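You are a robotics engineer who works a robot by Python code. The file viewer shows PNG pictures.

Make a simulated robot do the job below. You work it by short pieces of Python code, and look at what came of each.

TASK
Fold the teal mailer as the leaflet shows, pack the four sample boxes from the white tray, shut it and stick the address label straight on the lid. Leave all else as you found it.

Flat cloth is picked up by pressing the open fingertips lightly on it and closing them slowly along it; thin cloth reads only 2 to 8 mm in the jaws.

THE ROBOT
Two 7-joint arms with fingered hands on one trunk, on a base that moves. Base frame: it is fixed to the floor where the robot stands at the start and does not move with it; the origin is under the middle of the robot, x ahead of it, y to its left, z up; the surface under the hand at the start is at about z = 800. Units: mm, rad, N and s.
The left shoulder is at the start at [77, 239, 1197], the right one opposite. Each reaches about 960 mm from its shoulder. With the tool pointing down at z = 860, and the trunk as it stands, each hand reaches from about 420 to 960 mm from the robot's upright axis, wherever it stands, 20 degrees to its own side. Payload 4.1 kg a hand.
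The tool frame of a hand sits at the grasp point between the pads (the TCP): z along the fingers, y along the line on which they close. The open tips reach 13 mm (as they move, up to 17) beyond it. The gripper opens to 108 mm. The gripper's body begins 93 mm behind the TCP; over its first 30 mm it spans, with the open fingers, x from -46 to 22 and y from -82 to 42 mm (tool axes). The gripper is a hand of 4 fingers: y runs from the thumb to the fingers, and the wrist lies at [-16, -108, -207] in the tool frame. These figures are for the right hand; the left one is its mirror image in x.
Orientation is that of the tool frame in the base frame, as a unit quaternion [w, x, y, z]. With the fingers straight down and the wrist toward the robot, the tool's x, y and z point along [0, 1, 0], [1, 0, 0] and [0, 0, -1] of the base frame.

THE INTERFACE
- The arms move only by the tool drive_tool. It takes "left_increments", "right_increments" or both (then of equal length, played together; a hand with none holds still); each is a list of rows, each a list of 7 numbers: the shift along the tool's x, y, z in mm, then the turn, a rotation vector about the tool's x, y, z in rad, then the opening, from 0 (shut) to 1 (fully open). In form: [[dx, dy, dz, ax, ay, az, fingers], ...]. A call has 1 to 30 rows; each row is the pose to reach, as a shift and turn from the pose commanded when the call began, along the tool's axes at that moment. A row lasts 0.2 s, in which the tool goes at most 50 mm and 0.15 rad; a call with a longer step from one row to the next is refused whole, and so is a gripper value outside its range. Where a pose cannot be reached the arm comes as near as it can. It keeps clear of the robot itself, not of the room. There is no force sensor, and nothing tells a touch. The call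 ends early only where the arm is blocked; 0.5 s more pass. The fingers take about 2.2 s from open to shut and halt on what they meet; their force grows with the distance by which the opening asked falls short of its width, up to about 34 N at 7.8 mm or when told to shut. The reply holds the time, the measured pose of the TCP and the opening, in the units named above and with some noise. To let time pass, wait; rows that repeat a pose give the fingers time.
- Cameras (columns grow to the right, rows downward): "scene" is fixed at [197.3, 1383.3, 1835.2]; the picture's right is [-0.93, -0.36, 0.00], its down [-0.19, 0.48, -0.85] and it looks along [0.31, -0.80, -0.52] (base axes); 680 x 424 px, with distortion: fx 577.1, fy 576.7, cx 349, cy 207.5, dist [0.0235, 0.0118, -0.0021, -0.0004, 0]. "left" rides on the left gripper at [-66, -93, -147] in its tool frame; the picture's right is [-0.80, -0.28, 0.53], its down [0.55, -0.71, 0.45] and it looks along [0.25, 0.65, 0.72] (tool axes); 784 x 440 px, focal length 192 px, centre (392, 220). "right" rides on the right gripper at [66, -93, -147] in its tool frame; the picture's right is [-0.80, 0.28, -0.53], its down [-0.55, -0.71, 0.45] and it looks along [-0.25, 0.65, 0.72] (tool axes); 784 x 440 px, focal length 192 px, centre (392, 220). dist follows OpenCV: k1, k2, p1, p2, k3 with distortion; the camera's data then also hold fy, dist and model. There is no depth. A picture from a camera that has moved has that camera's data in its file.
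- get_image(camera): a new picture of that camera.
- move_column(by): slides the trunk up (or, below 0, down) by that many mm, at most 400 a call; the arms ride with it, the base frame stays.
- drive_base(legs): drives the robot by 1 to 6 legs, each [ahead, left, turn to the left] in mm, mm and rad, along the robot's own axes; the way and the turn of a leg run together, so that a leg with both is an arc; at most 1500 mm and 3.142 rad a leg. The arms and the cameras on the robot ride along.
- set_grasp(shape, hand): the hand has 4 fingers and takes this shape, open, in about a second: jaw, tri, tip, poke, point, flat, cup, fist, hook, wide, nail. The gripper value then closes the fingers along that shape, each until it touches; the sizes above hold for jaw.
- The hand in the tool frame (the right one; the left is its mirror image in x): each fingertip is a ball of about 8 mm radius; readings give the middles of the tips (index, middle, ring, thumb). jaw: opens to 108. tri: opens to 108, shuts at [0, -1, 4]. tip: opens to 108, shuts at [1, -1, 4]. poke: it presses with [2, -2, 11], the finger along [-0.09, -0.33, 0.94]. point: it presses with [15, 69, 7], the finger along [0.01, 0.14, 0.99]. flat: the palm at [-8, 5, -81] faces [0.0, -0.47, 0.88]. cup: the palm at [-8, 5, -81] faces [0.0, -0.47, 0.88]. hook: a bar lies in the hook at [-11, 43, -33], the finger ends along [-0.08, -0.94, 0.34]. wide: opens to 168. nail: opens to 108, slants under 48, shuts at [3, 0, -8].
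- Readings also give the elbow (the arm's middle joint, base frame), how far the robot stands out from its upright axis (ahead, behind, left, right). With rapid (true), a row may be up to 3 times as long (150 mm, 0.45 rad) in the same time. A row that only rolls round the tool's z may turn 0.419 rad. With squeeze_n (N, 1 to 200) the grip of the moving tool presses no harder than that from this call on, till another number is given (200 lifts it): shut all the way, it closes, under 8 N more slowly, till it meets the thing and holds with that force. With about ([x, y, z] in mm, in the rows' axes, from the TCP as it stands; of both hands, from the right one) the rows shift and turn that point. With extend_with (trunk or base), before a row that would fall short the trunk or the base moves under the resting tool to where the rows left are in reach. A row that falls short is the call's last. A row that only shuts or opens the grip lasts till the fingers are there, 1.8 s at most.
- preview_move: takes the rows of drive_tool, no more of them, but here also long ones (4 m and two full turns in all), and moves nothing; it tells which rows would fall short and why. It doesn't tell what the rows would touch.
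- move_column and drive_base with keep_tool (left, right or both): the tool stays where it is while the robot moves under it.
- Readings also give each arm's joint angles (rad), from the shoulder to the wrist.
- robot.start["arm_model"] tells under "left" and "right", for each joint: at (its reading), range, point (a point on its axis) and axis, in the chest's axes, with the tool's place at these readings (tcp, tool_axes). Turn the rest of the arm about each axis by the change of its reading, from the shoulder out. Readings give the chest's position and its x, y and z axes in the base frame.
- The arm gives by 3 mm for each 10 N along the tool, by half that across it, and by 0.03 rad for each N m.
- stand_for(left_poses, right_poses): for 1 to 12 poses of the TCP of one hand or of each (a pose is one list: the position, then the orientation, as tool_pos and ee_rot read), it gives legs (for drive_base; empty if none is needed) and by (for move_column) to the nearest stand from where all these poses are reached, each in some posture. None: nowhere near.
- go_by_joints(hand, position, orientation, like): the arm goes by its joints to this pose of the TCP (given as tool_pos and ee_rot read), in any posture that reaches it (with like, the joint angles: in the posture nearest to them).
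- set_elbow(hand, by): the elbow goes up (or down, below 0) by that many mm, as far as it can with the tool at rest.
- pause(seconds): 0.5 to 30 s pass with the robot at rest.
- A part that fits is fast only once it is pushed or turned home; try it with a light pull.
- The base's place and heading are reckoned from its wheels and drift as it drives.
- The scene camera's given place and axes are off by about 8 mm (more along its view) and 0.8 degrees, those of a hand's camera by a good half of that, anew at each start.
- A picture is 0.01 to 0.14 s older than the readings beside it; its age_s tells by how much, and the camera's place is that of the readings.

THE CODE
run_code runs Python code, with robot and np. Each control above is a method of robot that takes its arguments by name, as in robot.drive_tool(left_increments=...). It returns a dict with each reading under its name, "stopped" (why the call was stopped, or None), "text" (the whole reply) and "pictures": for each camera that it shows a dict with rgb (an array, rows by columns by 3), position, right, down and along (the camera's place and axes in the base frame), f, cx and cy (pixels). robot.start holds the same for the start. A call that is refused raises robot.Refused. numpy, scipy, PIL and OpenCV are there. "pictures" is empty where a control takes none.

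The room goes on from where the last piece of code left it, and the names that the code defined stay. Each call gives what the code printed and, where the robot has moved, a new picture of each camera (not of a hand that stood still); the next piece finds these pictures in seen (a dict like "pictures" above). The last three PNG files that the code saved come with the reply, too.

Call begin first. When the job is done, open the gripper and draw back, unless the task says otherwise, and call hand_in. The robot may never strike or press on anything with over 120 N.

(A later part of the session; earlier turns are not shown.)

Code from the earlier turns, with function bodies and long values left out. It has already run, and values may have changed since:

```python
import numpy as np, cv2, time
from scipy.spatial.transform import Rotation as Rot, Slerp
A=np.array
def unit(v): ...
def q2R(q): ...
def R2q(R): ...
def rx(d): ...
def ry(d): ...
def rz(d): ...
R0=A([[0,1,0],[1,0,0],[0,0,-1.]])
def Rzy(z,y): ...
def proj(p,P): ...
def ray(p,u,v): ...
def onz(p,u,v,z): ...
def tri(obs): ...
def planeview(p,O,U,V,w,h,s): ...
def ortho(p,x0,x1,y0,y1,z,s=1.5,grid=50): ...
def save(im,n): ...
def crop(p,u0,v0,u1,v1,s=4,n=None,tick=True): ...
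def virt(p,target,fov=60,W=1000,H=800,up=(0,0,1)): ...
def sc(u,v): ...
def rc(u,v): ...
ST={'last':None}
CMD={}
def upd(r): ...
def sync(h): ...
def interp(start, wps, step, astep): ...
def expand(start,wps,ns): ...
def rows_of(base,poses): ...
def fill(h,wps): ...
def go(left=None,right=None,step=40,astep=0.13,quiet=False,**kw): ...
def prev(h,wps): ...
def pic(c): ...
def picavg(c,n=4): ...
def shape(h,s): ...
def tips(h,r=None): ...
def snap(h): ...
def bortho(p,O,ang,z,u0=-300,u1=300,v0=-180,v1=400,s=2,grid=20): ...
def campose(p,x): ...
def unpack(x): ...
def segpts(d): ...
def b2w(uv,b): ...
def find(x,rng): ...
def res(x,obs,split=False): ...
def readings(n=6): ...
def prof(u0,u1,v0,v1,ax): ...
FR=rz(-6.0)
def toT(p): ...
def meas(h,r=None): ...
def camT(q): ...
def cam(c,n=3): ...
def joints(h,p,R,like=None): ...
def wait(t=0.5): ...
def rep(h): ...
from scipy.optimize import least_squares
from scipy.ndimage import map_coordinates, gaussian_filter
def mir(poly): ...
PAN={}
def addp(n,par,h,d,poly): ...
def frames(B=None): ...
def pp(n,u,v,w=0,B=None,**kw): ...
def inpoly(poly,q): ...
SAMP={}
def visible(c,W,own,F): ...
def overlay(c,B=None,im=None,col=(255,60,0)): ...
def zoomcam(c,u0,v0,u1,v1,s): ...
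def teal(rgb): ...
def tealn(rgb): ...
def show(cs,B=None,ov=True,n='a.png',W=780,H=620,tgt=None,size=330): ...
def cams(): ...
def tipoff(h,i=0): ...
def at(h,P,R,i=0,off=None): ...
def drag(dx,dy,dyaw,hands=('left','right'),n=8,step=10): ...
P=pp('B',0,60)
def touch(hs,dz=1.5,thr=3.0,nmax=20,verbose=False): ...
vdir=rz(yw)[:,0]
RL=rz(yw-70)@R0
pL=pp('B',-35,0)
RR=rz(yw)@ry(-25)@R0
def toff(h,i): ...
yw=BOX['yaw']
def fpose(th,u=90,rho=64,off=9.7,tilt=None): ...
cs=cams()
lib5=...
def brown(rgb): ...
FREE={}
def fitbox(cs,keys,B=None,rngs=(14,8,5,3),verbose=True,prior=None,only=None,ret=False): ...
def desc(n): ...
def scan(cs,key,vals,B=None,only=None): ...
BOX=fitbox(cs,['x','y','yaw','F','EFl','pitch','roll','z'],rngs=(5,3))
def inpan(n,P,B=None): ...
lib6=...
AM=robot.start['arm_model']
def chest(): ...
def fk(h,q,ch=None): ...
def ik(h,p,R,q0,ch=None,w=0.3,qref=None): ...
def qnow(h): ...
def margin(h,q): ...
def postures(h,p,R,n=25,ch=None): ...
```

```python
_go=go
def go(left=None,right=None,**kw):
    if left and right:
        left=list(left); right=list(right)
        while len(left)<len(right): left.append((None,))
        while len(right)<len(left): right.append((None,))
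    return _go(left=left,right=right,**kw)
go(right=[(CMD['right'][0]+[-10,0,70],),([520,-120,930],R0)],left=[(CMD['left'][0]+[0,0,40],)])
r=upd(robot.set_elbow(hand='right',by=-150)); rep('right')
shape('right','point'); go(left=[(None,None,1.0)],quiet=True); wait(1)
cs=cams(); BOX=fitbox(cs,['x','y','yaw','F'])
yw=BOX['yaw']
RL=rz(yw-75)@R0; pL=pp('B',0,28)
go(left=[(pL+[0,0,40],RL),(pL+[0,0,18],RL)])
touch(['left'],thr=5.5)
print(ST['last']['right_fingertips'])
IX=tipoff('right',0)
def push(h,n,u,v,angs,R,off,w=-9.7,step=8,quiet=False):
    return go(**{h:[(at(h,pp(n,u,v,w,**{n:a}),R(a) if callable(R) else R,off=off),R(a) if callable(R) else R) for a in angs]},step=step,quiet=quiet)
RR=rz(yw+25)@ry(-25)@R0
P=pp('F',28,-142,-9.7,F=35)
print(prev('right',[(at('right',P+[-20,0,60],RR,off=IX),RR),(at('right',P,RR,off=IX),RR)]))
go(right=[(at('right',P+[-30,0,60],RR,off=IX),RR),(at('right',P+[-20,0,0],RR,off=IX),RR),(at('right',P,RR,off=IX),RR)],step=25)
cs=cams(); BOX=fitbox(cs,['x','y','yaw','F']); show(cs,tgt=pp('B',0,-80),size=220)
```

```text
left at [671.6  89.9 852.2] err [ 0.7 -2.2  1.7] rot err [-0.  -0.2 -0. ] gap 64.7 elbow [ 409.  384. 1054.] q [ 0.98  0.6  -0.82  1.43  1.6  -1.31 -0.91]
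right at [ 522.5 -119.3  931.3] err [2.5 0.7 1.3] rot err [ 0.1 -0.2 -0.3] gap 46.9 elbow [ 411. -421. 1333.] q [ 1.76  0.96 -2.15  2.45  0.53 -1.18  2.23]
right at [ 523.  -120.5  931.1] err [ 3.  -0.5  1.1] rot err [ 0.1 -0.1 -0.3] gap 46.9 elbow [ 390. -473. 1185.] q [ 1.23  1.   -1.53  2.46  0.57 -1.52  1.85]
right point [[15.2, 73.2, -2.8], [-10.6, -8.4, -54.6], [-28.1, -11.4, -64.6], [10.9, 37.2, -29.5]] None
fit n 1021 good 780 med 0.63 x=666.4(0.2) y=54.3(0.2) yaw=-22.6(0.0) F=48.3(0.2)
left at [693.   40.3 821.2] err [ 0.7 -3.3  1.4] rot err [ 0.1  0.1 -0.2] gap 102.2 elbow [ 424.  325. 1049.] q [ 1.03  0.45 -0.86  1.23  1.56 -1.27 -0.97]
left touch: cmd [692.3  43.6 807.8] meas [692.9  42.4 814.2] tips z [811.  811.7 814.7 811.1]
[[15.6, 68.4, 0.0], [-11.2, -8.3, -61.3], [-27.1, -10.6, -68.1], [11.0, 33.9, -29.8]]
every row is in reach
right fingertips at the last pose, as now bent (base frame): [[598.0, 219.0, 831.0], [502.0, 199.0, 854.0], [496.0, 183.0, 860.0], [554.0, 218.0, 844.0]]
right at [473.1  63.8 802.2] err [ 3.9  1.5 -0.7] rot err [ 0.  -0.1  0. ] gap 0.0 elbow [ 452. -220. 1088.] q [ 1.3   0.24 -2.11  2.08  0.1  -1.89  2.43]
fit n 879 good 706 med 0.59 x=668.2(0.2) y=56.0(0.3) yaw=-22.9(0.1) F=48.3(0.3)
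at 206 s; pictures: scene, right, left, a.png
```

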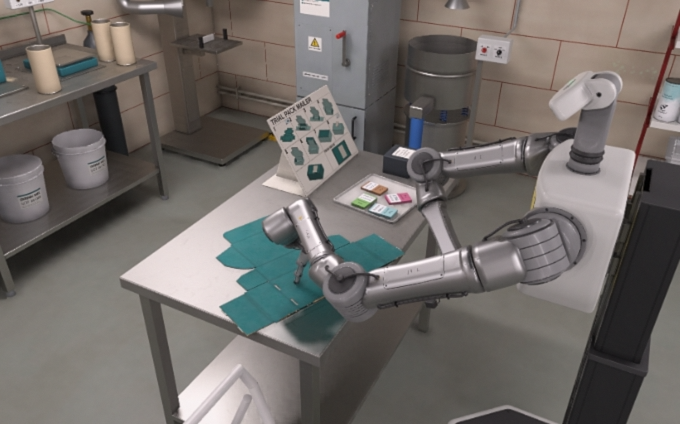

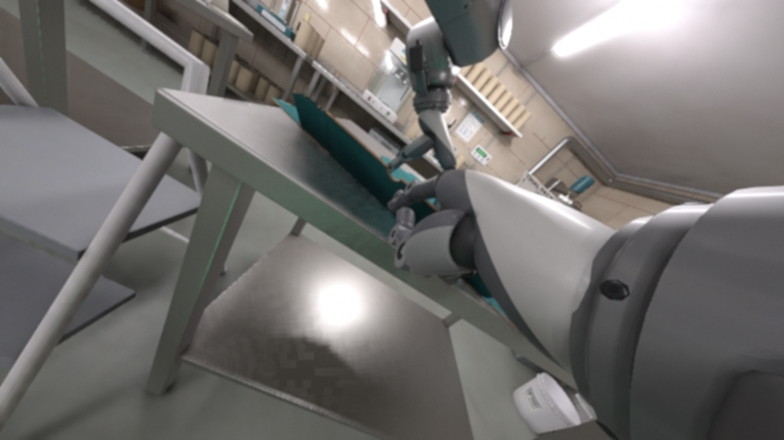

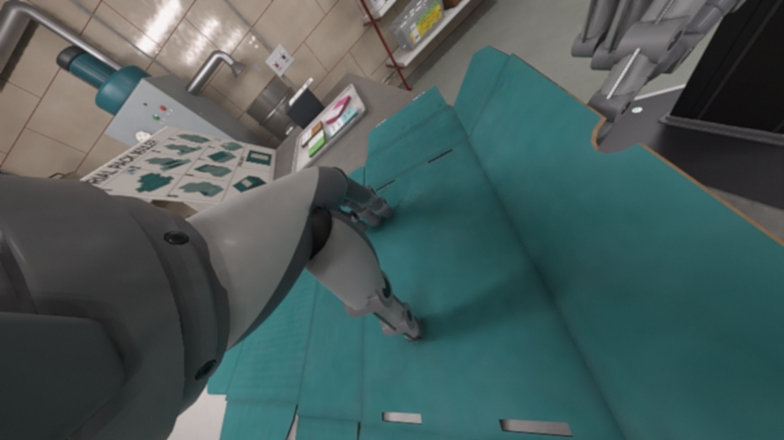

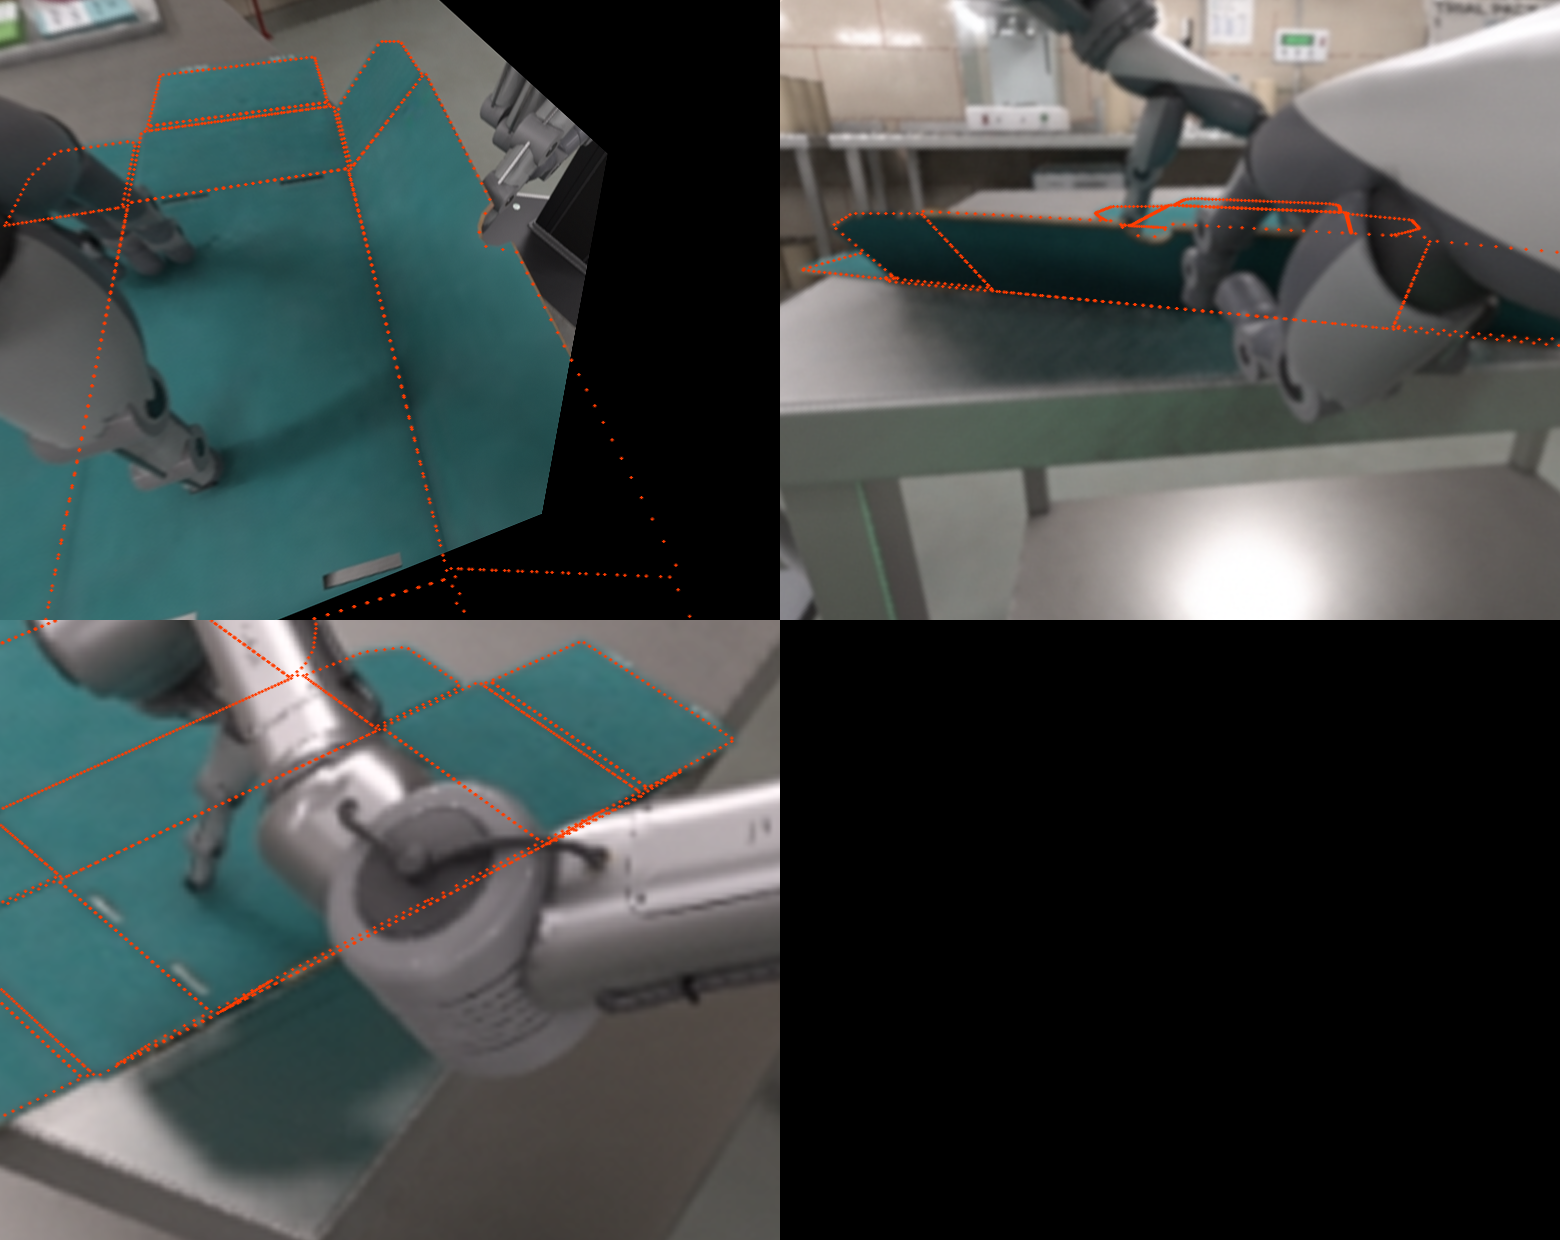

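```python
def snapc(names=('left','right','scene')): return [cam(n,1) for n in names]
Rf=lambda a: rz(yw+25)@ry(-25+15*np.clip((a-50)/70,0,1))@R0
push('right','F',28,-142,range(40,121,8),Rf,IX,step=12)
c1=snapc(); t1=tips('right')
push('right','F',28,-142,[110,100,90,80,70,60],Rf,IX,step=14)
cs=cams()
nF=[k for k in PAN if k not in desc('F')]
B1=fitbox(c1,['x','y','yaw'],only=nF); B1=scan(c1,'F',range(100,130,5),B=B1); print(inpan('F',t1[0],B1))
BOX=fitbox(cs,['x','y','yaw'],only=nF); BOX=scan(cs,'F',range(60,110,5)); BOX=fitbox(cs,['x','y','yaw','F'],rngs=(4,3))
print(inpan('F',tips('right')[0]))
show(c1[:2],B=B1,tgt=pp('B',0,-80),size=220,n='a.png');show(cs[:2],tgt=pp('B',0,-80),size=220,n='b.png')
```

```text
right at [544.4  32.8 852.4] err [0.8 1.1 0.3] rot err [ 0.5 -0.2  0.2] gap 103.5 elbow [ 470. -293. 1175.] q [ 1.44  0.51 -1.92  2.14  0.38 -1.51  2.23]
right at [488.   59.  826.2] err [ 1.1  1.3 -1.5] rot err [-0.1 -0.3  0.2] gap 0.0 elbow [ 463. -229. 1113.] q [ 1.35  0.3  -2.06  2.13  0.15 -1.84  2.39]
fit n 602 good 494 med 0.54 x=667.1(0.2) y=54.7(0.3) yaw=-22.7(0.1)
F scan [(147, 118.9), (147, 118.9), (146, 118.9), (146, 118.9), (101, 127.5)]
[[  26.6  -144.01   -8.89]]
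fit n 560 good 466 med 0.4 x=668.9(0.3) y=54.2(0.3) yaw=-22.7(0.1)
F scan [(126, 76.0), (117, 76.1), (98, 74.4), (97, 73.9), (92, 76.0)]
fit n 702 good 590 med 0.39 x=669.4(0.2) y=54.0(0.3) yaw=-22.7(0.1) F=75.7(0.2)
[[  24.68 -135.86  -29.26]]
at 210 s; pictures: scene, right, a.png, b.png
```

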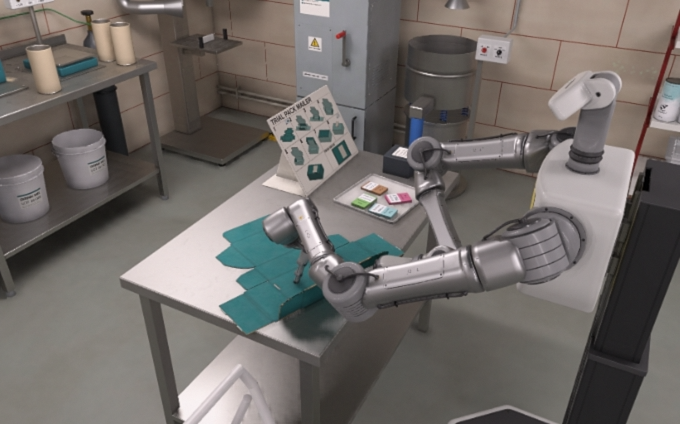

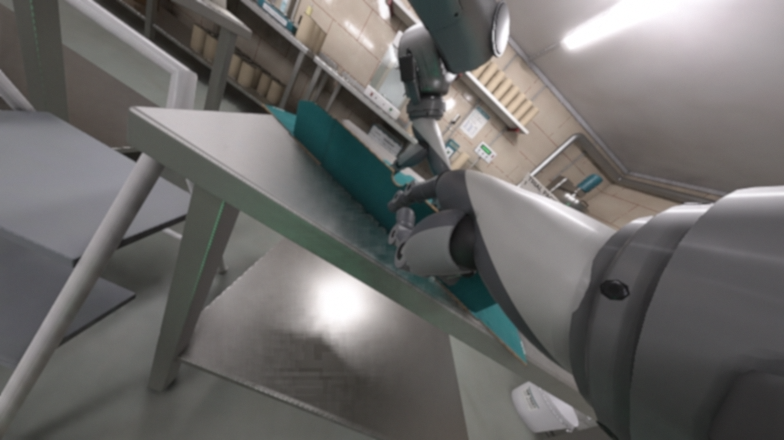

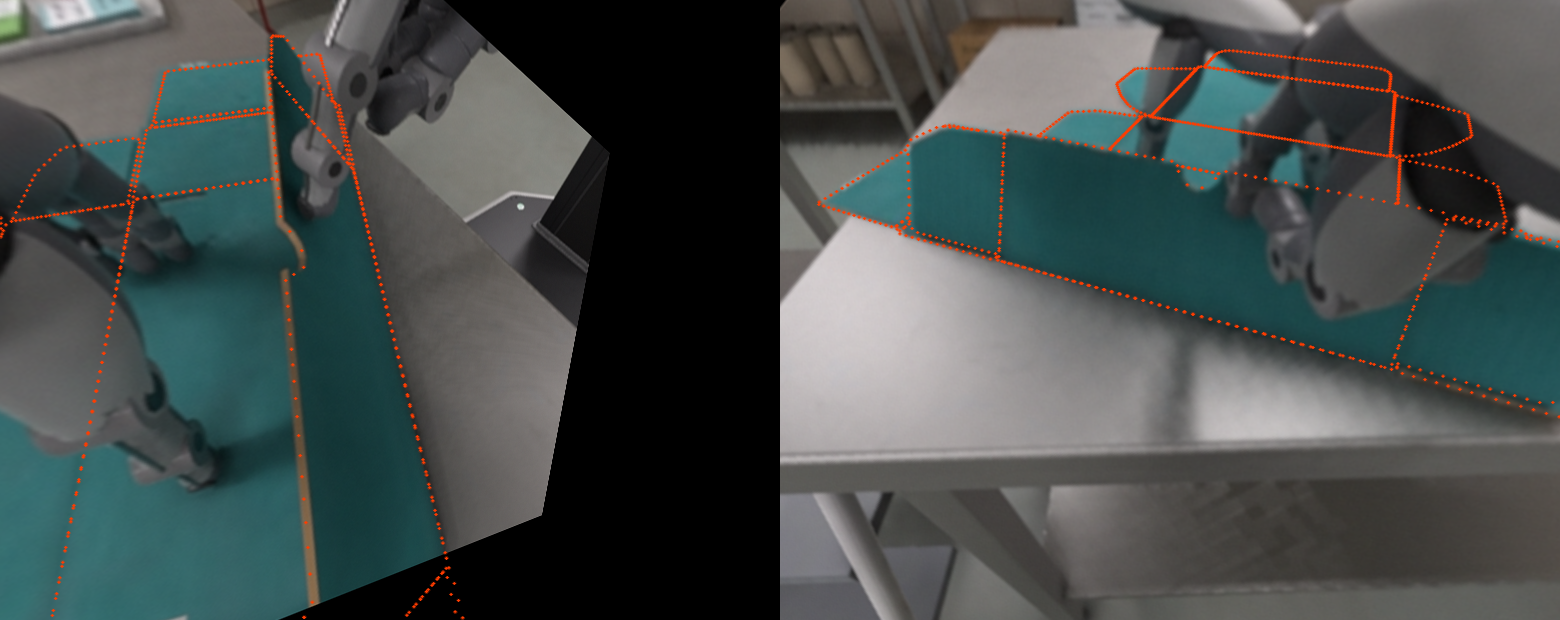

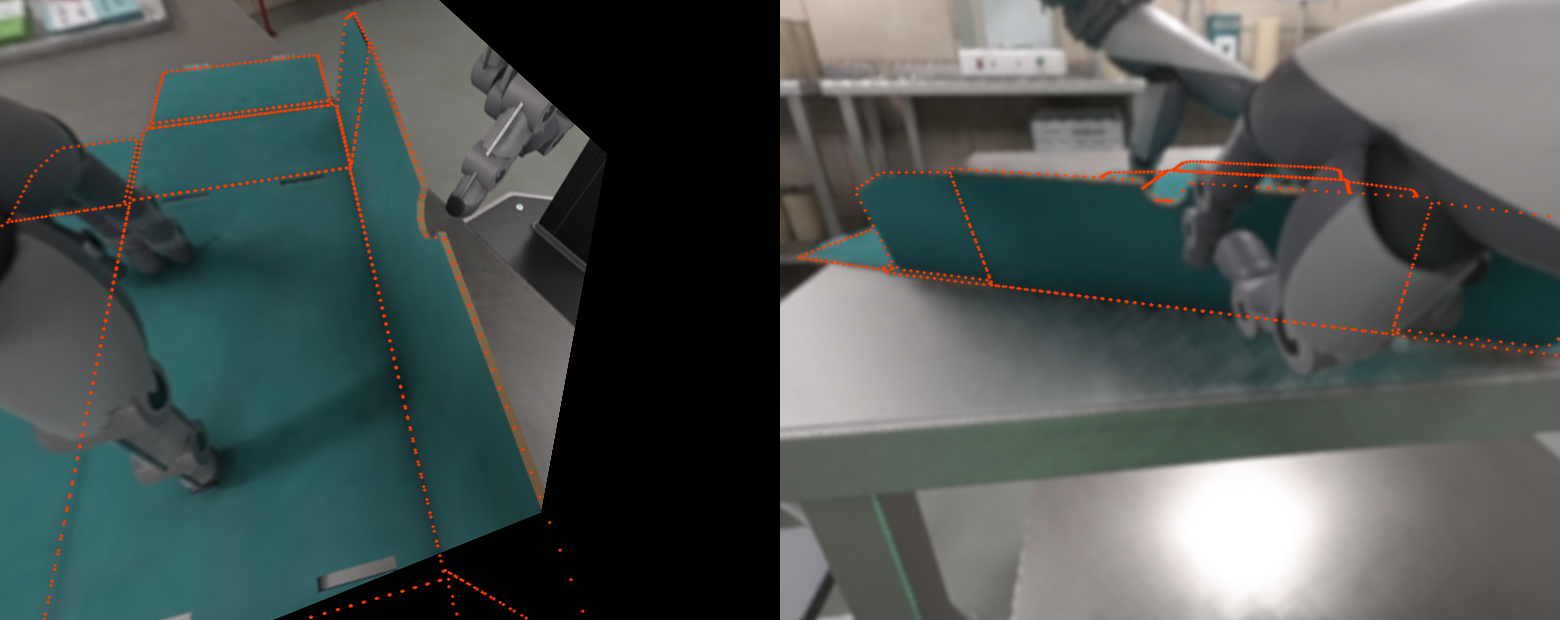

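```python
Rf=lambda a: rz(yw+25)@ry(-25+20*np.clip((a-50)/90,0,1))@R0
push('right','F',28,-141,list(range(68,141,8)),Rf,IX,step=12,w=-9)
c1=snapc(); t1=tips('right')
push('right','F',28,-141,[130,120,110,100,90,80,70],Rf,IX,step=14)
cs=cams()
B1=fitbox(c1,['x','y','yaw'],only=nF); B1=scan(c1,'F',range(125,150,5),B=B1); print(inpan('F',t1[0],B1))
BOX=fitbox(cs,['x','y','yaw'],only=nF); BOX=scan(cs,'F',range(70,110,5)); BOX=fitbox(cs,['x','y','yaw','F'],rngs=(4,3))
print(inpan('F',tips('right')[0]))
show(c1[:2],B=B1,tgt=pp('B',0,-80),size=220,n='a.png');show(cs[:2],tgt=pp('B',0,-80),size=220,n='b.png')
wait(10); c2=cams(); fitbox(c2,['x','y','yaw','F'],rngs=(6,3));
```

```text
right at [560.9  24.2 847.8] err [-1.   2.3  3.2] rot err [ 0.3 -0.5  0.2] gap 103.8 elbow [ 467. -306. 1183.] q [ 1.45  0.55 -1.89  2.09  0.46 -1.39  2.16]
right at [498.6  50.3 836.2] err [ 2.2 -0.9  0.5] rot err [ 0.  -0.3 -0.1] gap 0.0 elbow [ 465. -250. 1127.] q [ 1.37  0.35 -2.03  2.15  0.18 -1.79  2.37]
fit n 604 good 492 med 0.58 x=667.5(0.2) y=54.4(0.3) yaw=-22.7(0.1)
F scan [(117, 136.5), (117, 136.5), (117, 136.5), (117, 136.5), (112, 195.7)]
[[  27.9  -141.37   -8.82]]
fit n 578 good 457 med 0.37 x=669.1(0.3) y=54.8(0.3) yaw=-23.0(0.1)
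F scan [(108, 83.8), (108, 83.7), (105, 83.7), (104, 83.8), (103, 83.8)]
fit n 671 good 554 med 0.42 x=668.6(0.3) y=55.1(0.3) yaw=-23.0(0.1) F=84.2(0.6)
[[  31.   -137.45  -21.68]]
fit n 678 good 574 med 0.34 x=669.4(0.2) y=54.7(0.3) yaw=-23.0(0.1) F=86.9(0.8)
at 227 s; pictures: scene, right, left, a.png, b.png
```

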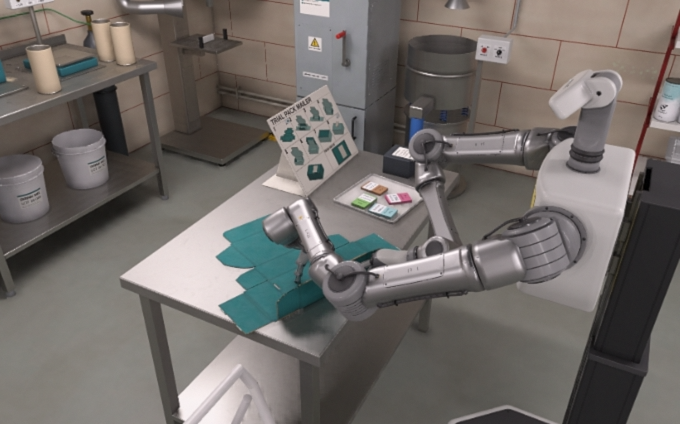

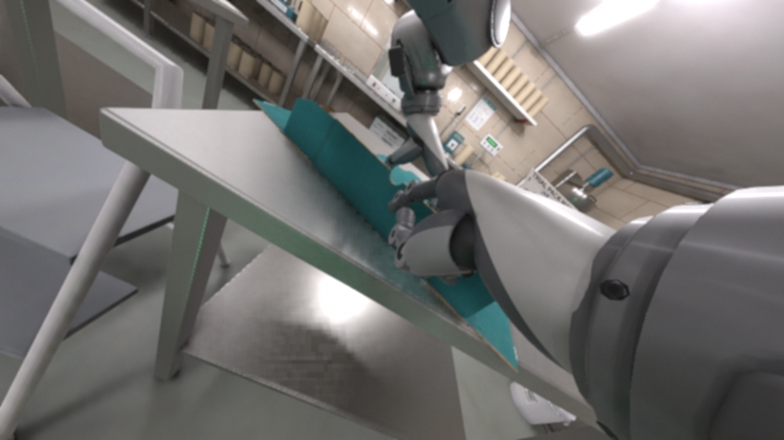

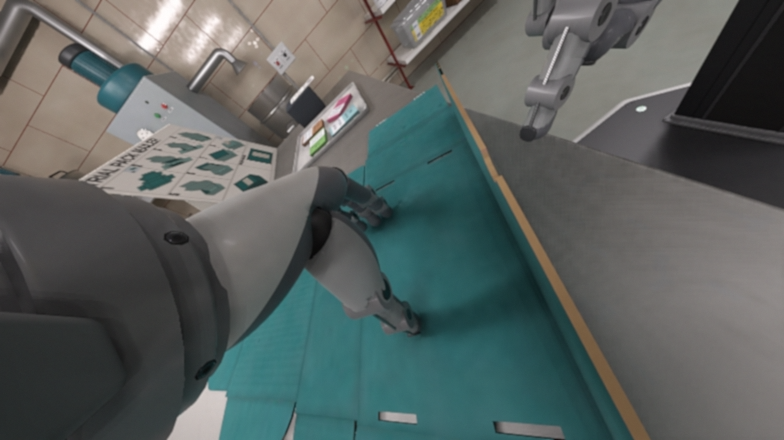

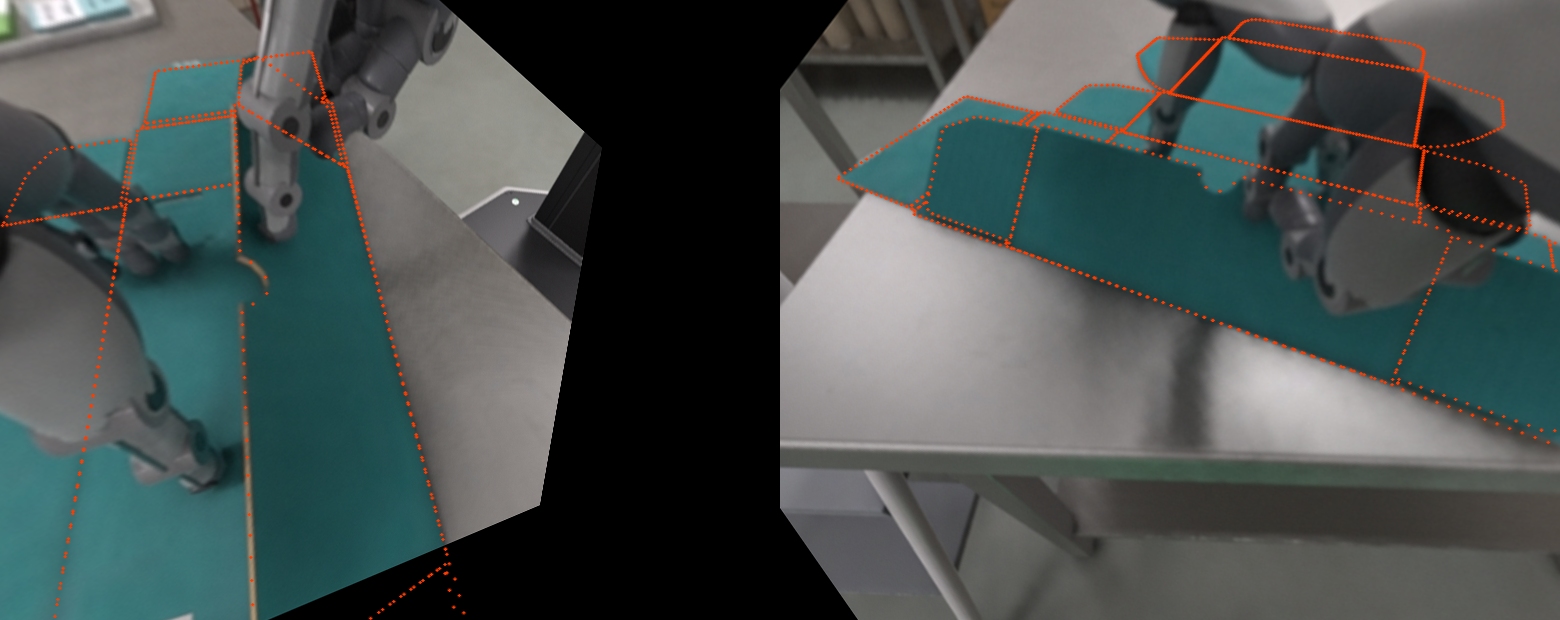

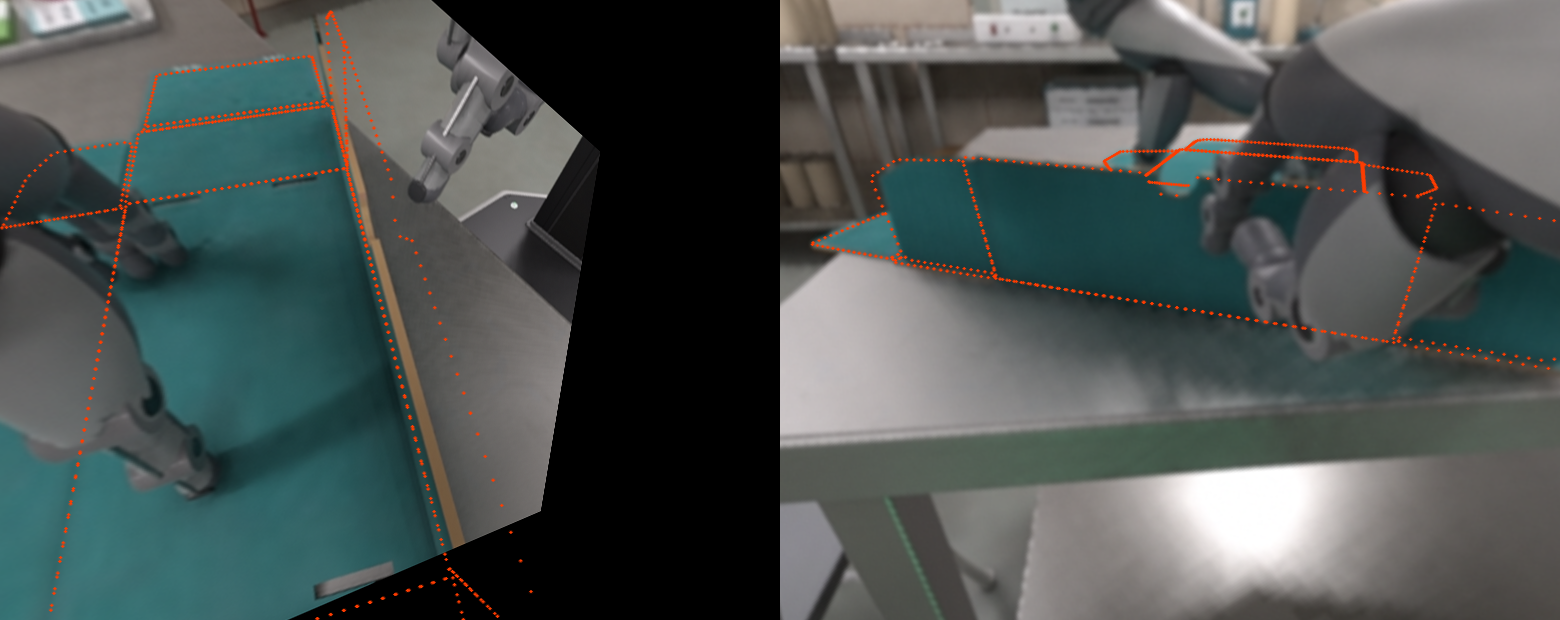

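```python
lib5=lib5.replace("q=px[j]+ts[:,None]*nn[j]; v=map_coordinates(br","wpx=1.5*np.linalg.norm(proj(c,W[j]+R[:,2])[0]-px[j]); tb=np.arange(-r_-wpx-1,r_+wpx+1.01,.5); q=px[j]+tb[:,None]*nn[j]; v=map_coordinates(br")
exec(lib5)
BOX=scan(c2,'F',range(80,100,4)); BOX=fitbox(c2,['x','y','yaw','F'],rngs=(6,4,3))
show(c2[:2],tgt=pp('B',0,-80),size=220,n='b.png')
c=c2[0]; print(brown(c['rgb'])[300,555:590].round(2))
```

```text
F scan [(122, 92.6), (122, 92.6), (102, 87.5), (100, 87.5), (100, 87.4)]
fit n 702 good 595 med 0.33 x=669.1(0.3) y=54.9(0.3) yaw=-23.0(0.0) F=92.2(0.2)
[-0.27 -0.24 -0.21 -0.1   0.04  0.14  0.21  0.24  0.26  0.25  0.26  0.25  0.25  0.25  0.24  0.22  0.19  0.14  0.09  0.04  0.01  0.01  0.01  0.01  0.   -0.01
 -0.01  0.    0.    0.    0.    0.01  0.01  0.01  0.01]
at 227 s; pictures: b.png
```

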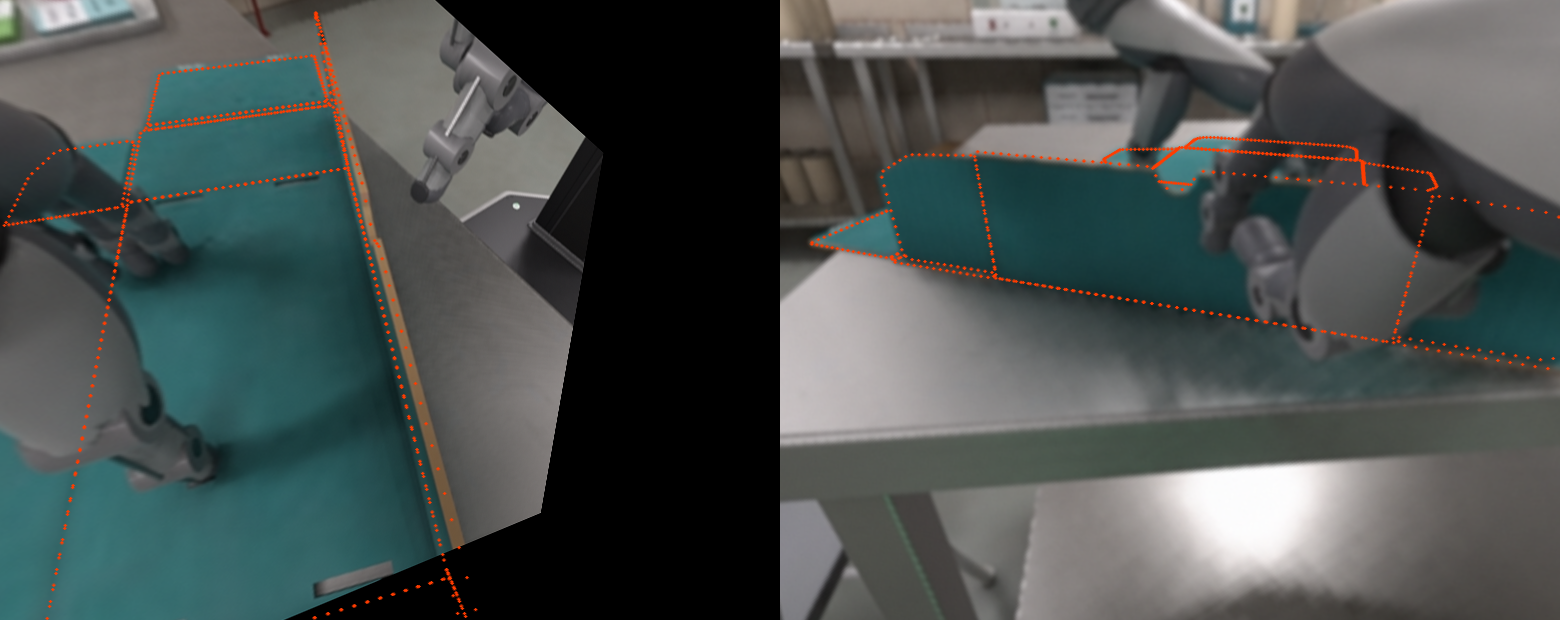

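```python
go(left=[(CMD['left'][0]+[0,0,110],),([680,300,980],rz(-60)@R0)],right=[(CMD['right'][0]+[-10,0,100],),([540,-100,950],R0)])
shape('right','jaw')
go(left=[([680,560,1020],rz(-30)@R0)])
s1=cam('left')
go(left=[([600,560,1020],rz(-50)@R0)])
go(left=[([520,620,1000],rz(-30)@R0)])
s2=cam('left'); s3=cam('scene')
save(np.vstack([crop(s1,300,100,784,440,2),crop(s2,300,100,784,440,2)]),'a.png')
crop(s3,140,320,340,424,5,'b.png')
```

```text
left at [676.1 300.  978.7] err [-3.9  0.  -1.3] rot err [ 0.  -0.1  0. ] gap 106.4 elbow [ 321.  534. 1119.] q [ 0.86  1.07 -0.6   1.72  1.58 -1.23 -0.38]
right at [ 543.5 -100.2  948.8] err [ 3.5 -0.2 -1.2] rot err [ 0.2 -0.2 -0. ] gap 103.5 elbow [ 411. -443. 1262.] q [ 1.52  0.97 -1.77  2.41  0.66 -1.35  1.99]
right jaw [[9.4, 60.9, 3.5], [-10.2, 58.2, 3.4], [-27.3, 50.7, 2.3], [-6.7, -57.6, 3.4]] None
left at [ 681.8  560.1 1021.5] err [1.8 0.1 1.5] rot err [-0.1  0.1  0. ] gap 106.4 elbow [ 256.  582. 1171.] q [ 0.8   1.32 -0.48  1.37  1.66 -1.21 -0.39]
left at [ 603.   559.  1021.9] err [ 3.  -1.   1.9] rot err [ 0.  -0.1  0.1] gap 106.4 elbow [ 205.  604. 1181.] q [ 0.62  1.44 -0.34  1.48  1.92 -1.32 -0.74]
left at [ 526.   620.3 1002.7] err [6.  0.3 2.7] rot err [ 0.  -0.3  0.3] gap 106.4 elbow [ 108.  621. 1268.] q [ 0.08  1.77 -0.19  1.66  2.1  -0.87 -0.6 ]
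at 238 s; pictures: scene, right, left, a.png, b.png
```

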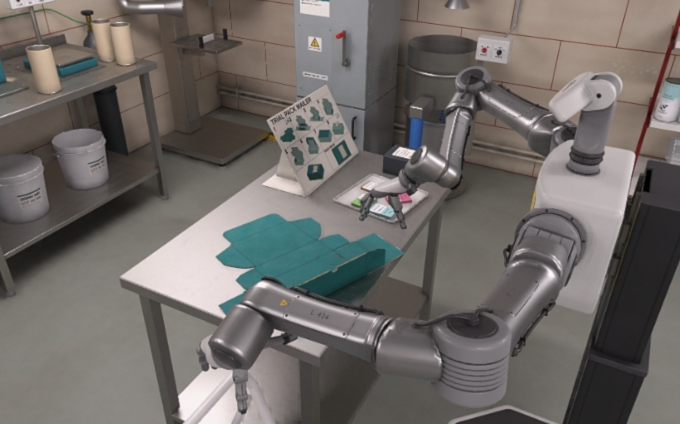

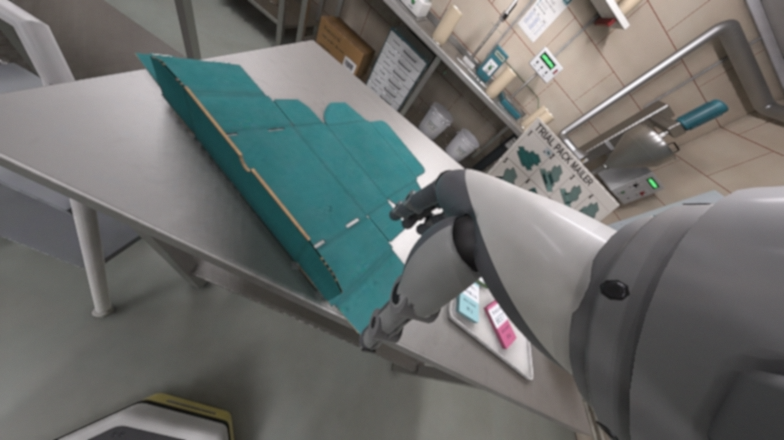

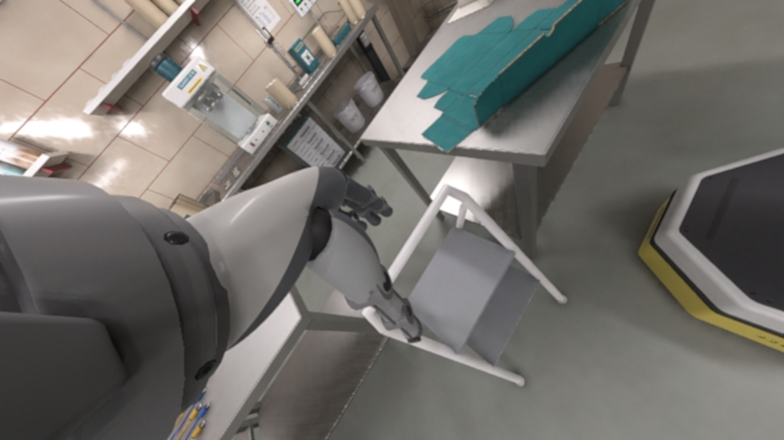

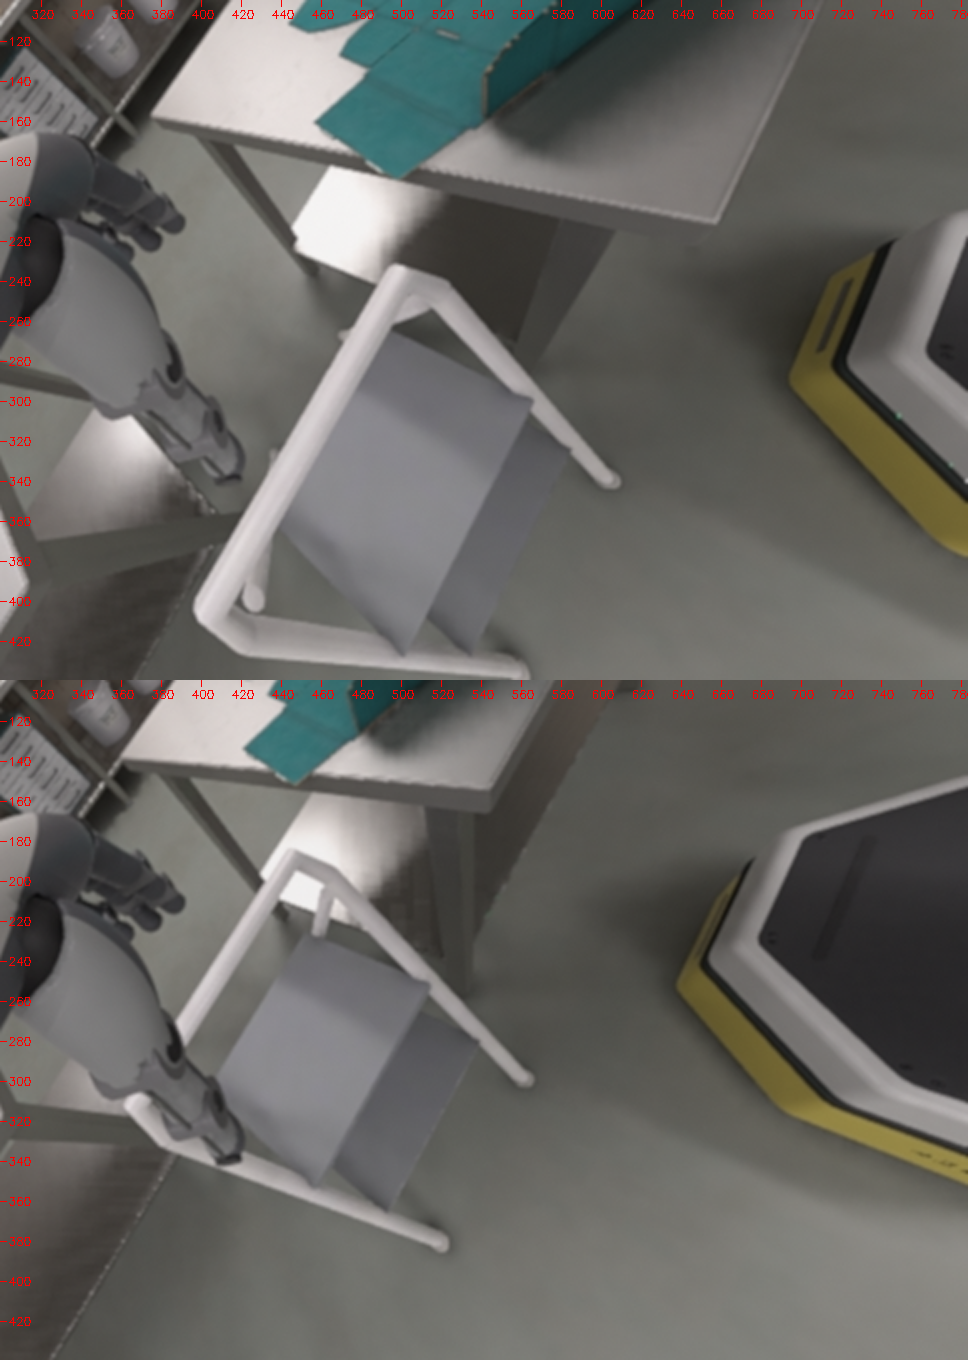

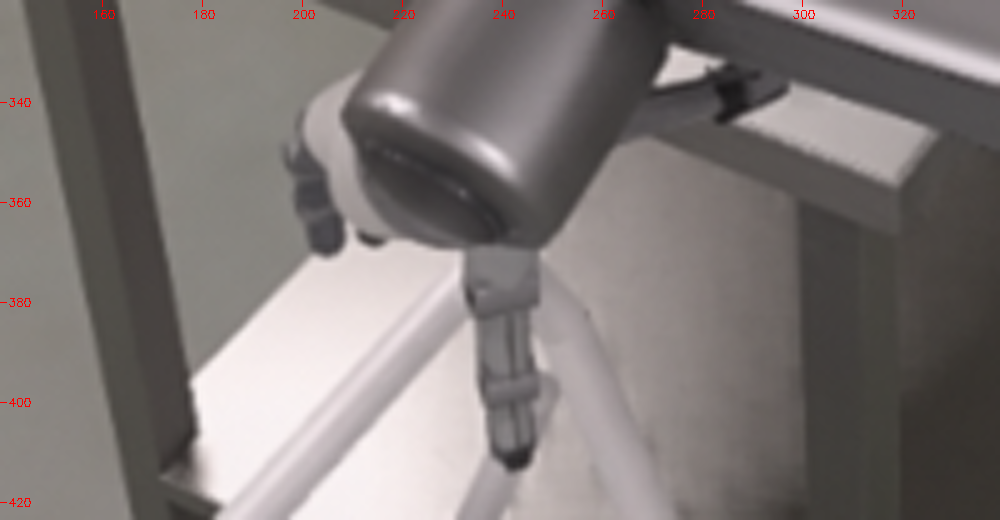

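```python
print(tri([(s1,499,237),(s2,446,188),(s3,238,369)]))
go(left=[([600,420,1020],rz(-30)@R0)])
cs=cams(); BOX=fitbox(cs,['x','y','yaw','F'])
def grabwall(h,n,u,rho,g=0.45,sq=20,flip=False,yawoff=0,up=70):
    v0=PAN[n]['h'][1]; d=PAN[n]['d'][1]
    P=pp(n,u,v0+d*rho); R=rz(BOX['yaw']+yawoff)@R0
    go(**{h:[(P+[0,0,up],R,g)]},quiet=True); wait(0.5)
    go(**{h:[(P,R)]},step=15)
    return P,R
P,R_=grabwall('right','F',-8,50)
print(inpan('F',tips('right')))
cs=cams(); show(cs,tgt=pp('B',0,-80),size=220)
```

```text
(array([678.33, 422.26, 772.79]), [0.5, 0.0, 0.4])
left at [ 605.7  421.6 1021. ] err [5.7 1.6 1. ] rot err [0.2 0.1 0. ] gap 106.4 elbow [ 198.  609. 1186.] q [ 0.59  1.46 -0.45  2.    1.48 -1.05  0.14]
fit n 1347 good 1265 med 0.39 x=669.8(0.1) y=53.1(0.2) yaw=-23.0(0.0) F=91.0(0.1)
right at [605.8  89.3 851.2] err [ 1.8 -0.4 -0.6] rot err [-0.  -0.  -0.4] gap 49.1 elbow [ 473. -206. 1177.] q [ 1.49  0.29 -1.73  1.73  0.89 -1.54  2.31]
[[ -15.77 -121.51   33.37]
 [   1.83 -121.32   33.77]
 [  19.14 -126.33   34.17]
 [  -5.56 -121.46  -30.1 ]]
at 243 s; pictures: scene, right, left, a.png
```

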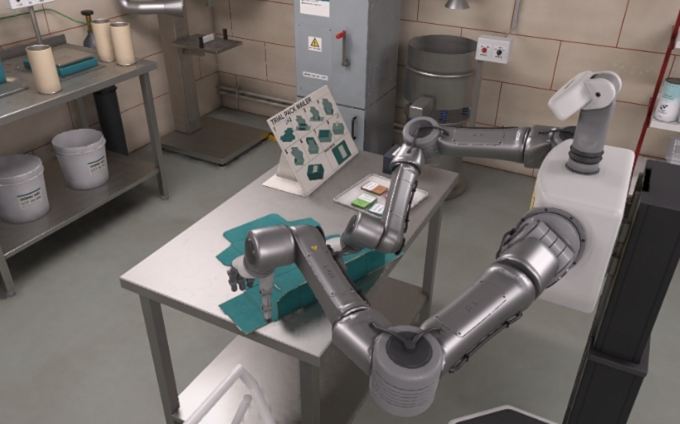

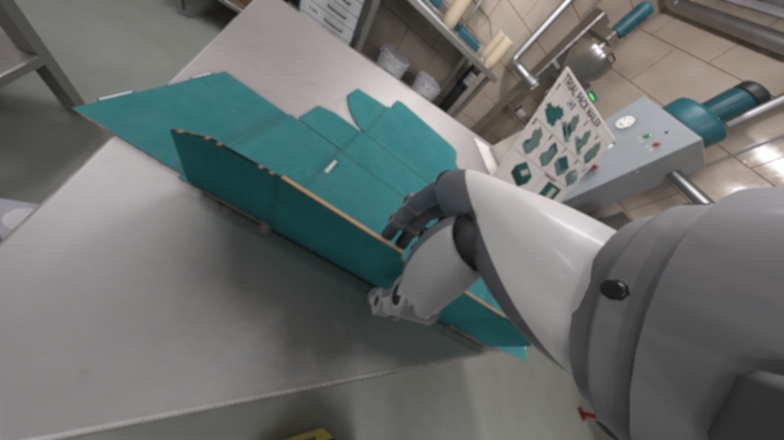

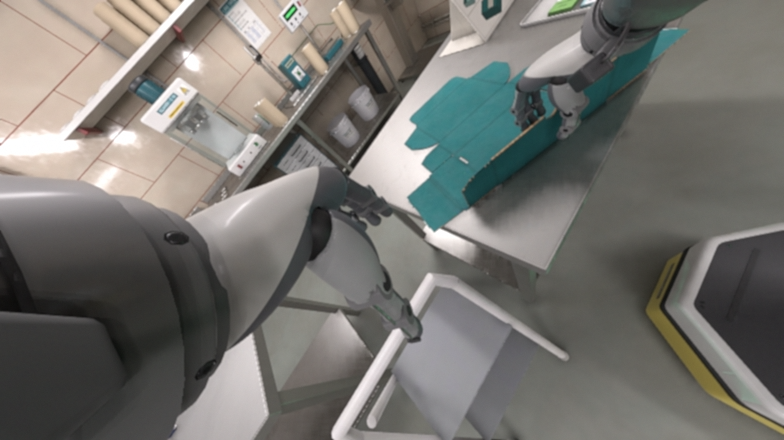

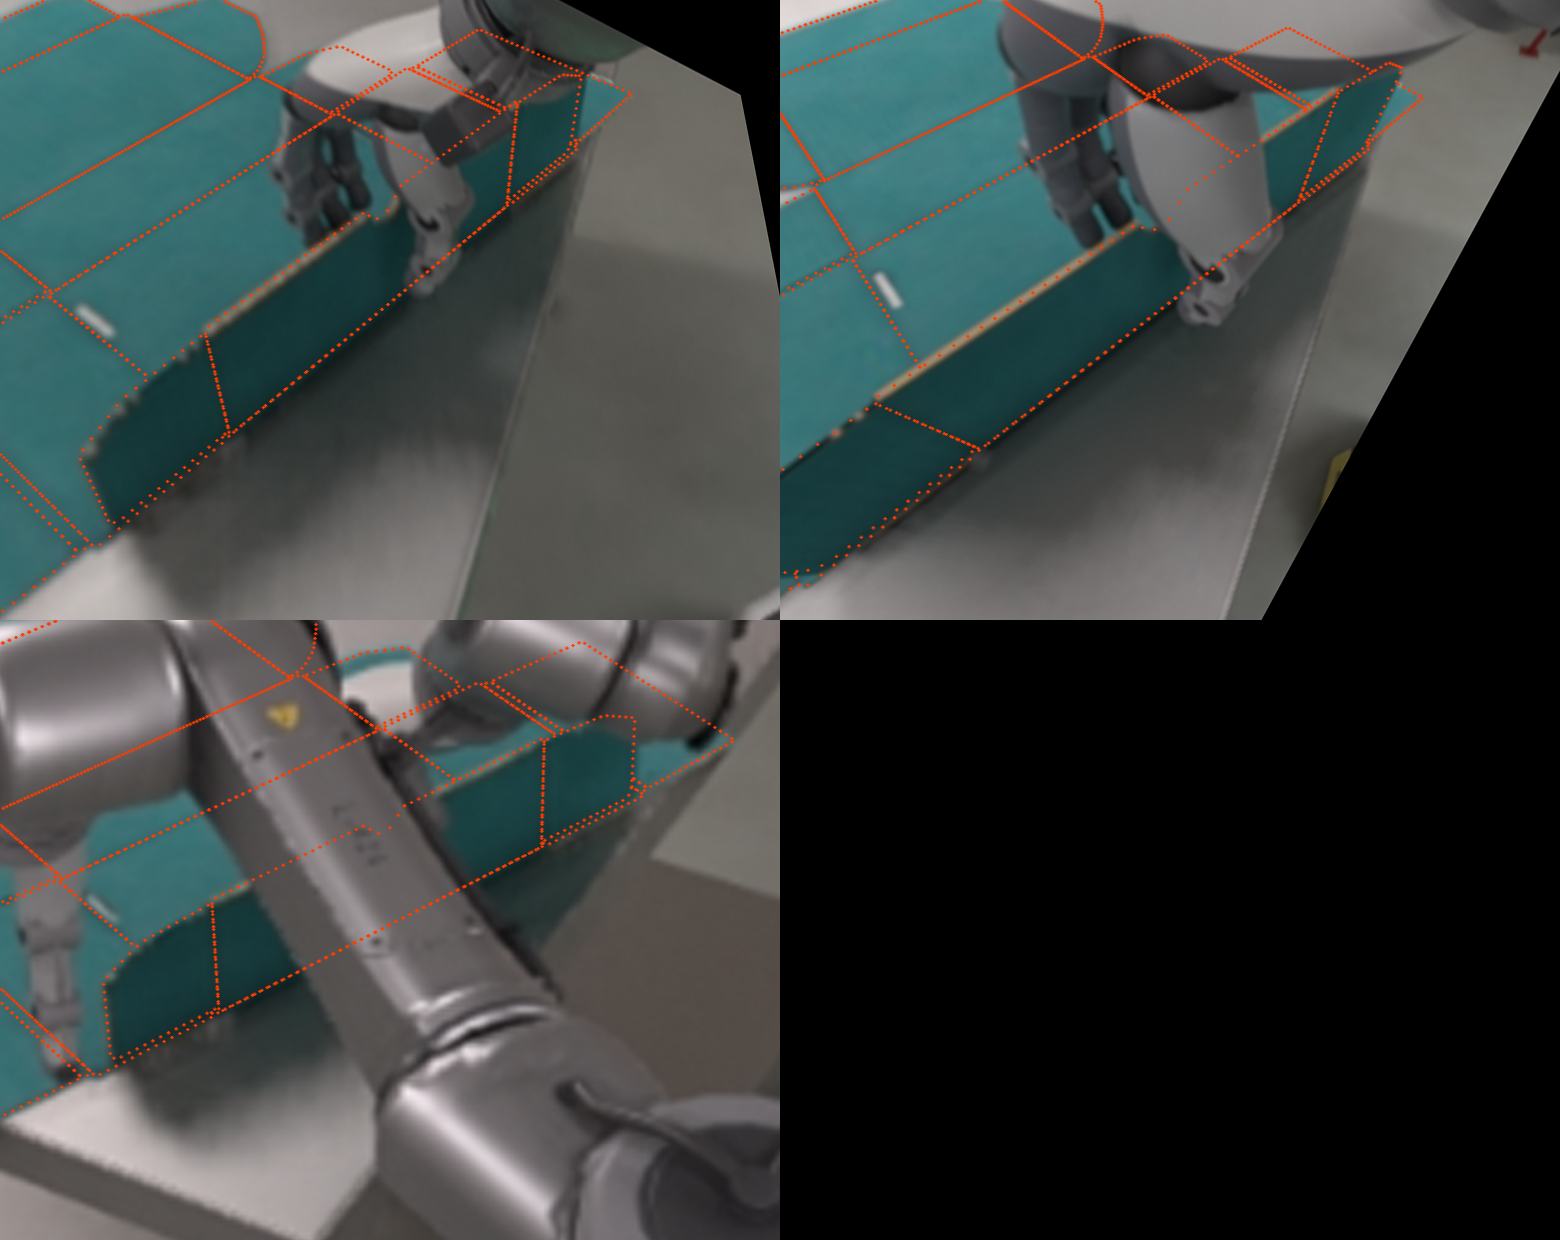

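```python
def resync(h,tol=0):
    p,R=meas(h); CMD[h][0]=p; CMD[h][1]=R
resync('left')
go(right=[(CMD['right'][0]-vdir*1.5,None,0.0)],squeeze_n=20); wait(0.5); rep('right'); print(ST['last']['right_fingertips'])
def carry(h,x,y,yaw,n=10,step=12,astep=0.06,dz=0):
    c=A([BOX['x'],BOX['y'],0]); p,R,g=CMD[h]; d=A([x,y,0])-c; dy=yaw-BOX['yaw']
    ok=go(**{h:[(c+d*t+rz(dy*t)@(p-c)+[0,0,dz*t],rz(dy*t)@R) for t in np.linspace(0,1,n+1)[1:]]},step=step,astep=astep)
    BOX.update(x=x,y=y,yaw=yaw); return ok
carry('right',700,20,25)
cs=cams(); BOX=fitbox(cs,['x','y','yaw','F'],rngs=(25,14,8,4,3)); show(cs)
```

```text
right at [603.4  91.3 851.2] err [ 0.7  0.9 -0.6] rot err [-0.  -0.  -0.2] gap 39.3 elbow [ 473. -206. 1177.] q [ 1.49  0.29 -1.73  1.74  0.89 -1.55  2.31]
right at [603.4  91.3 851.1] err [ 0.7  0.9 -0.7] rot err [-0.  -0.  -0.2] gap 20.9 elbow [ 473. -206. 1177.] q [ 1.49  0.29 -1.73  1.74  0.89 -1.55  2.31]
[[7.3, 14.4, 3.1], [-9.6, 14.2, 4.0], [-27.0, 15.3, -0.3], [-1.2, -22.1, 3.4]]
right at [629.4  -5.2 850.7] err [ 2.1 -0.3 -1.1] rot err [ 0.1  0.1 -0.2] gap 0.0 elbow [ 455. -357. 1218.] q [ 1.51  0.71 -1.91  1.92  0.56 -0.83  1.66]
fit n 1191 good 1062 med 0.38 x=699.4(0.1) y=12.4(0.2) yaw=18.4(0.0) F=90.0(0.2)
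at 249 s; pictures: scene, right, a.png
```

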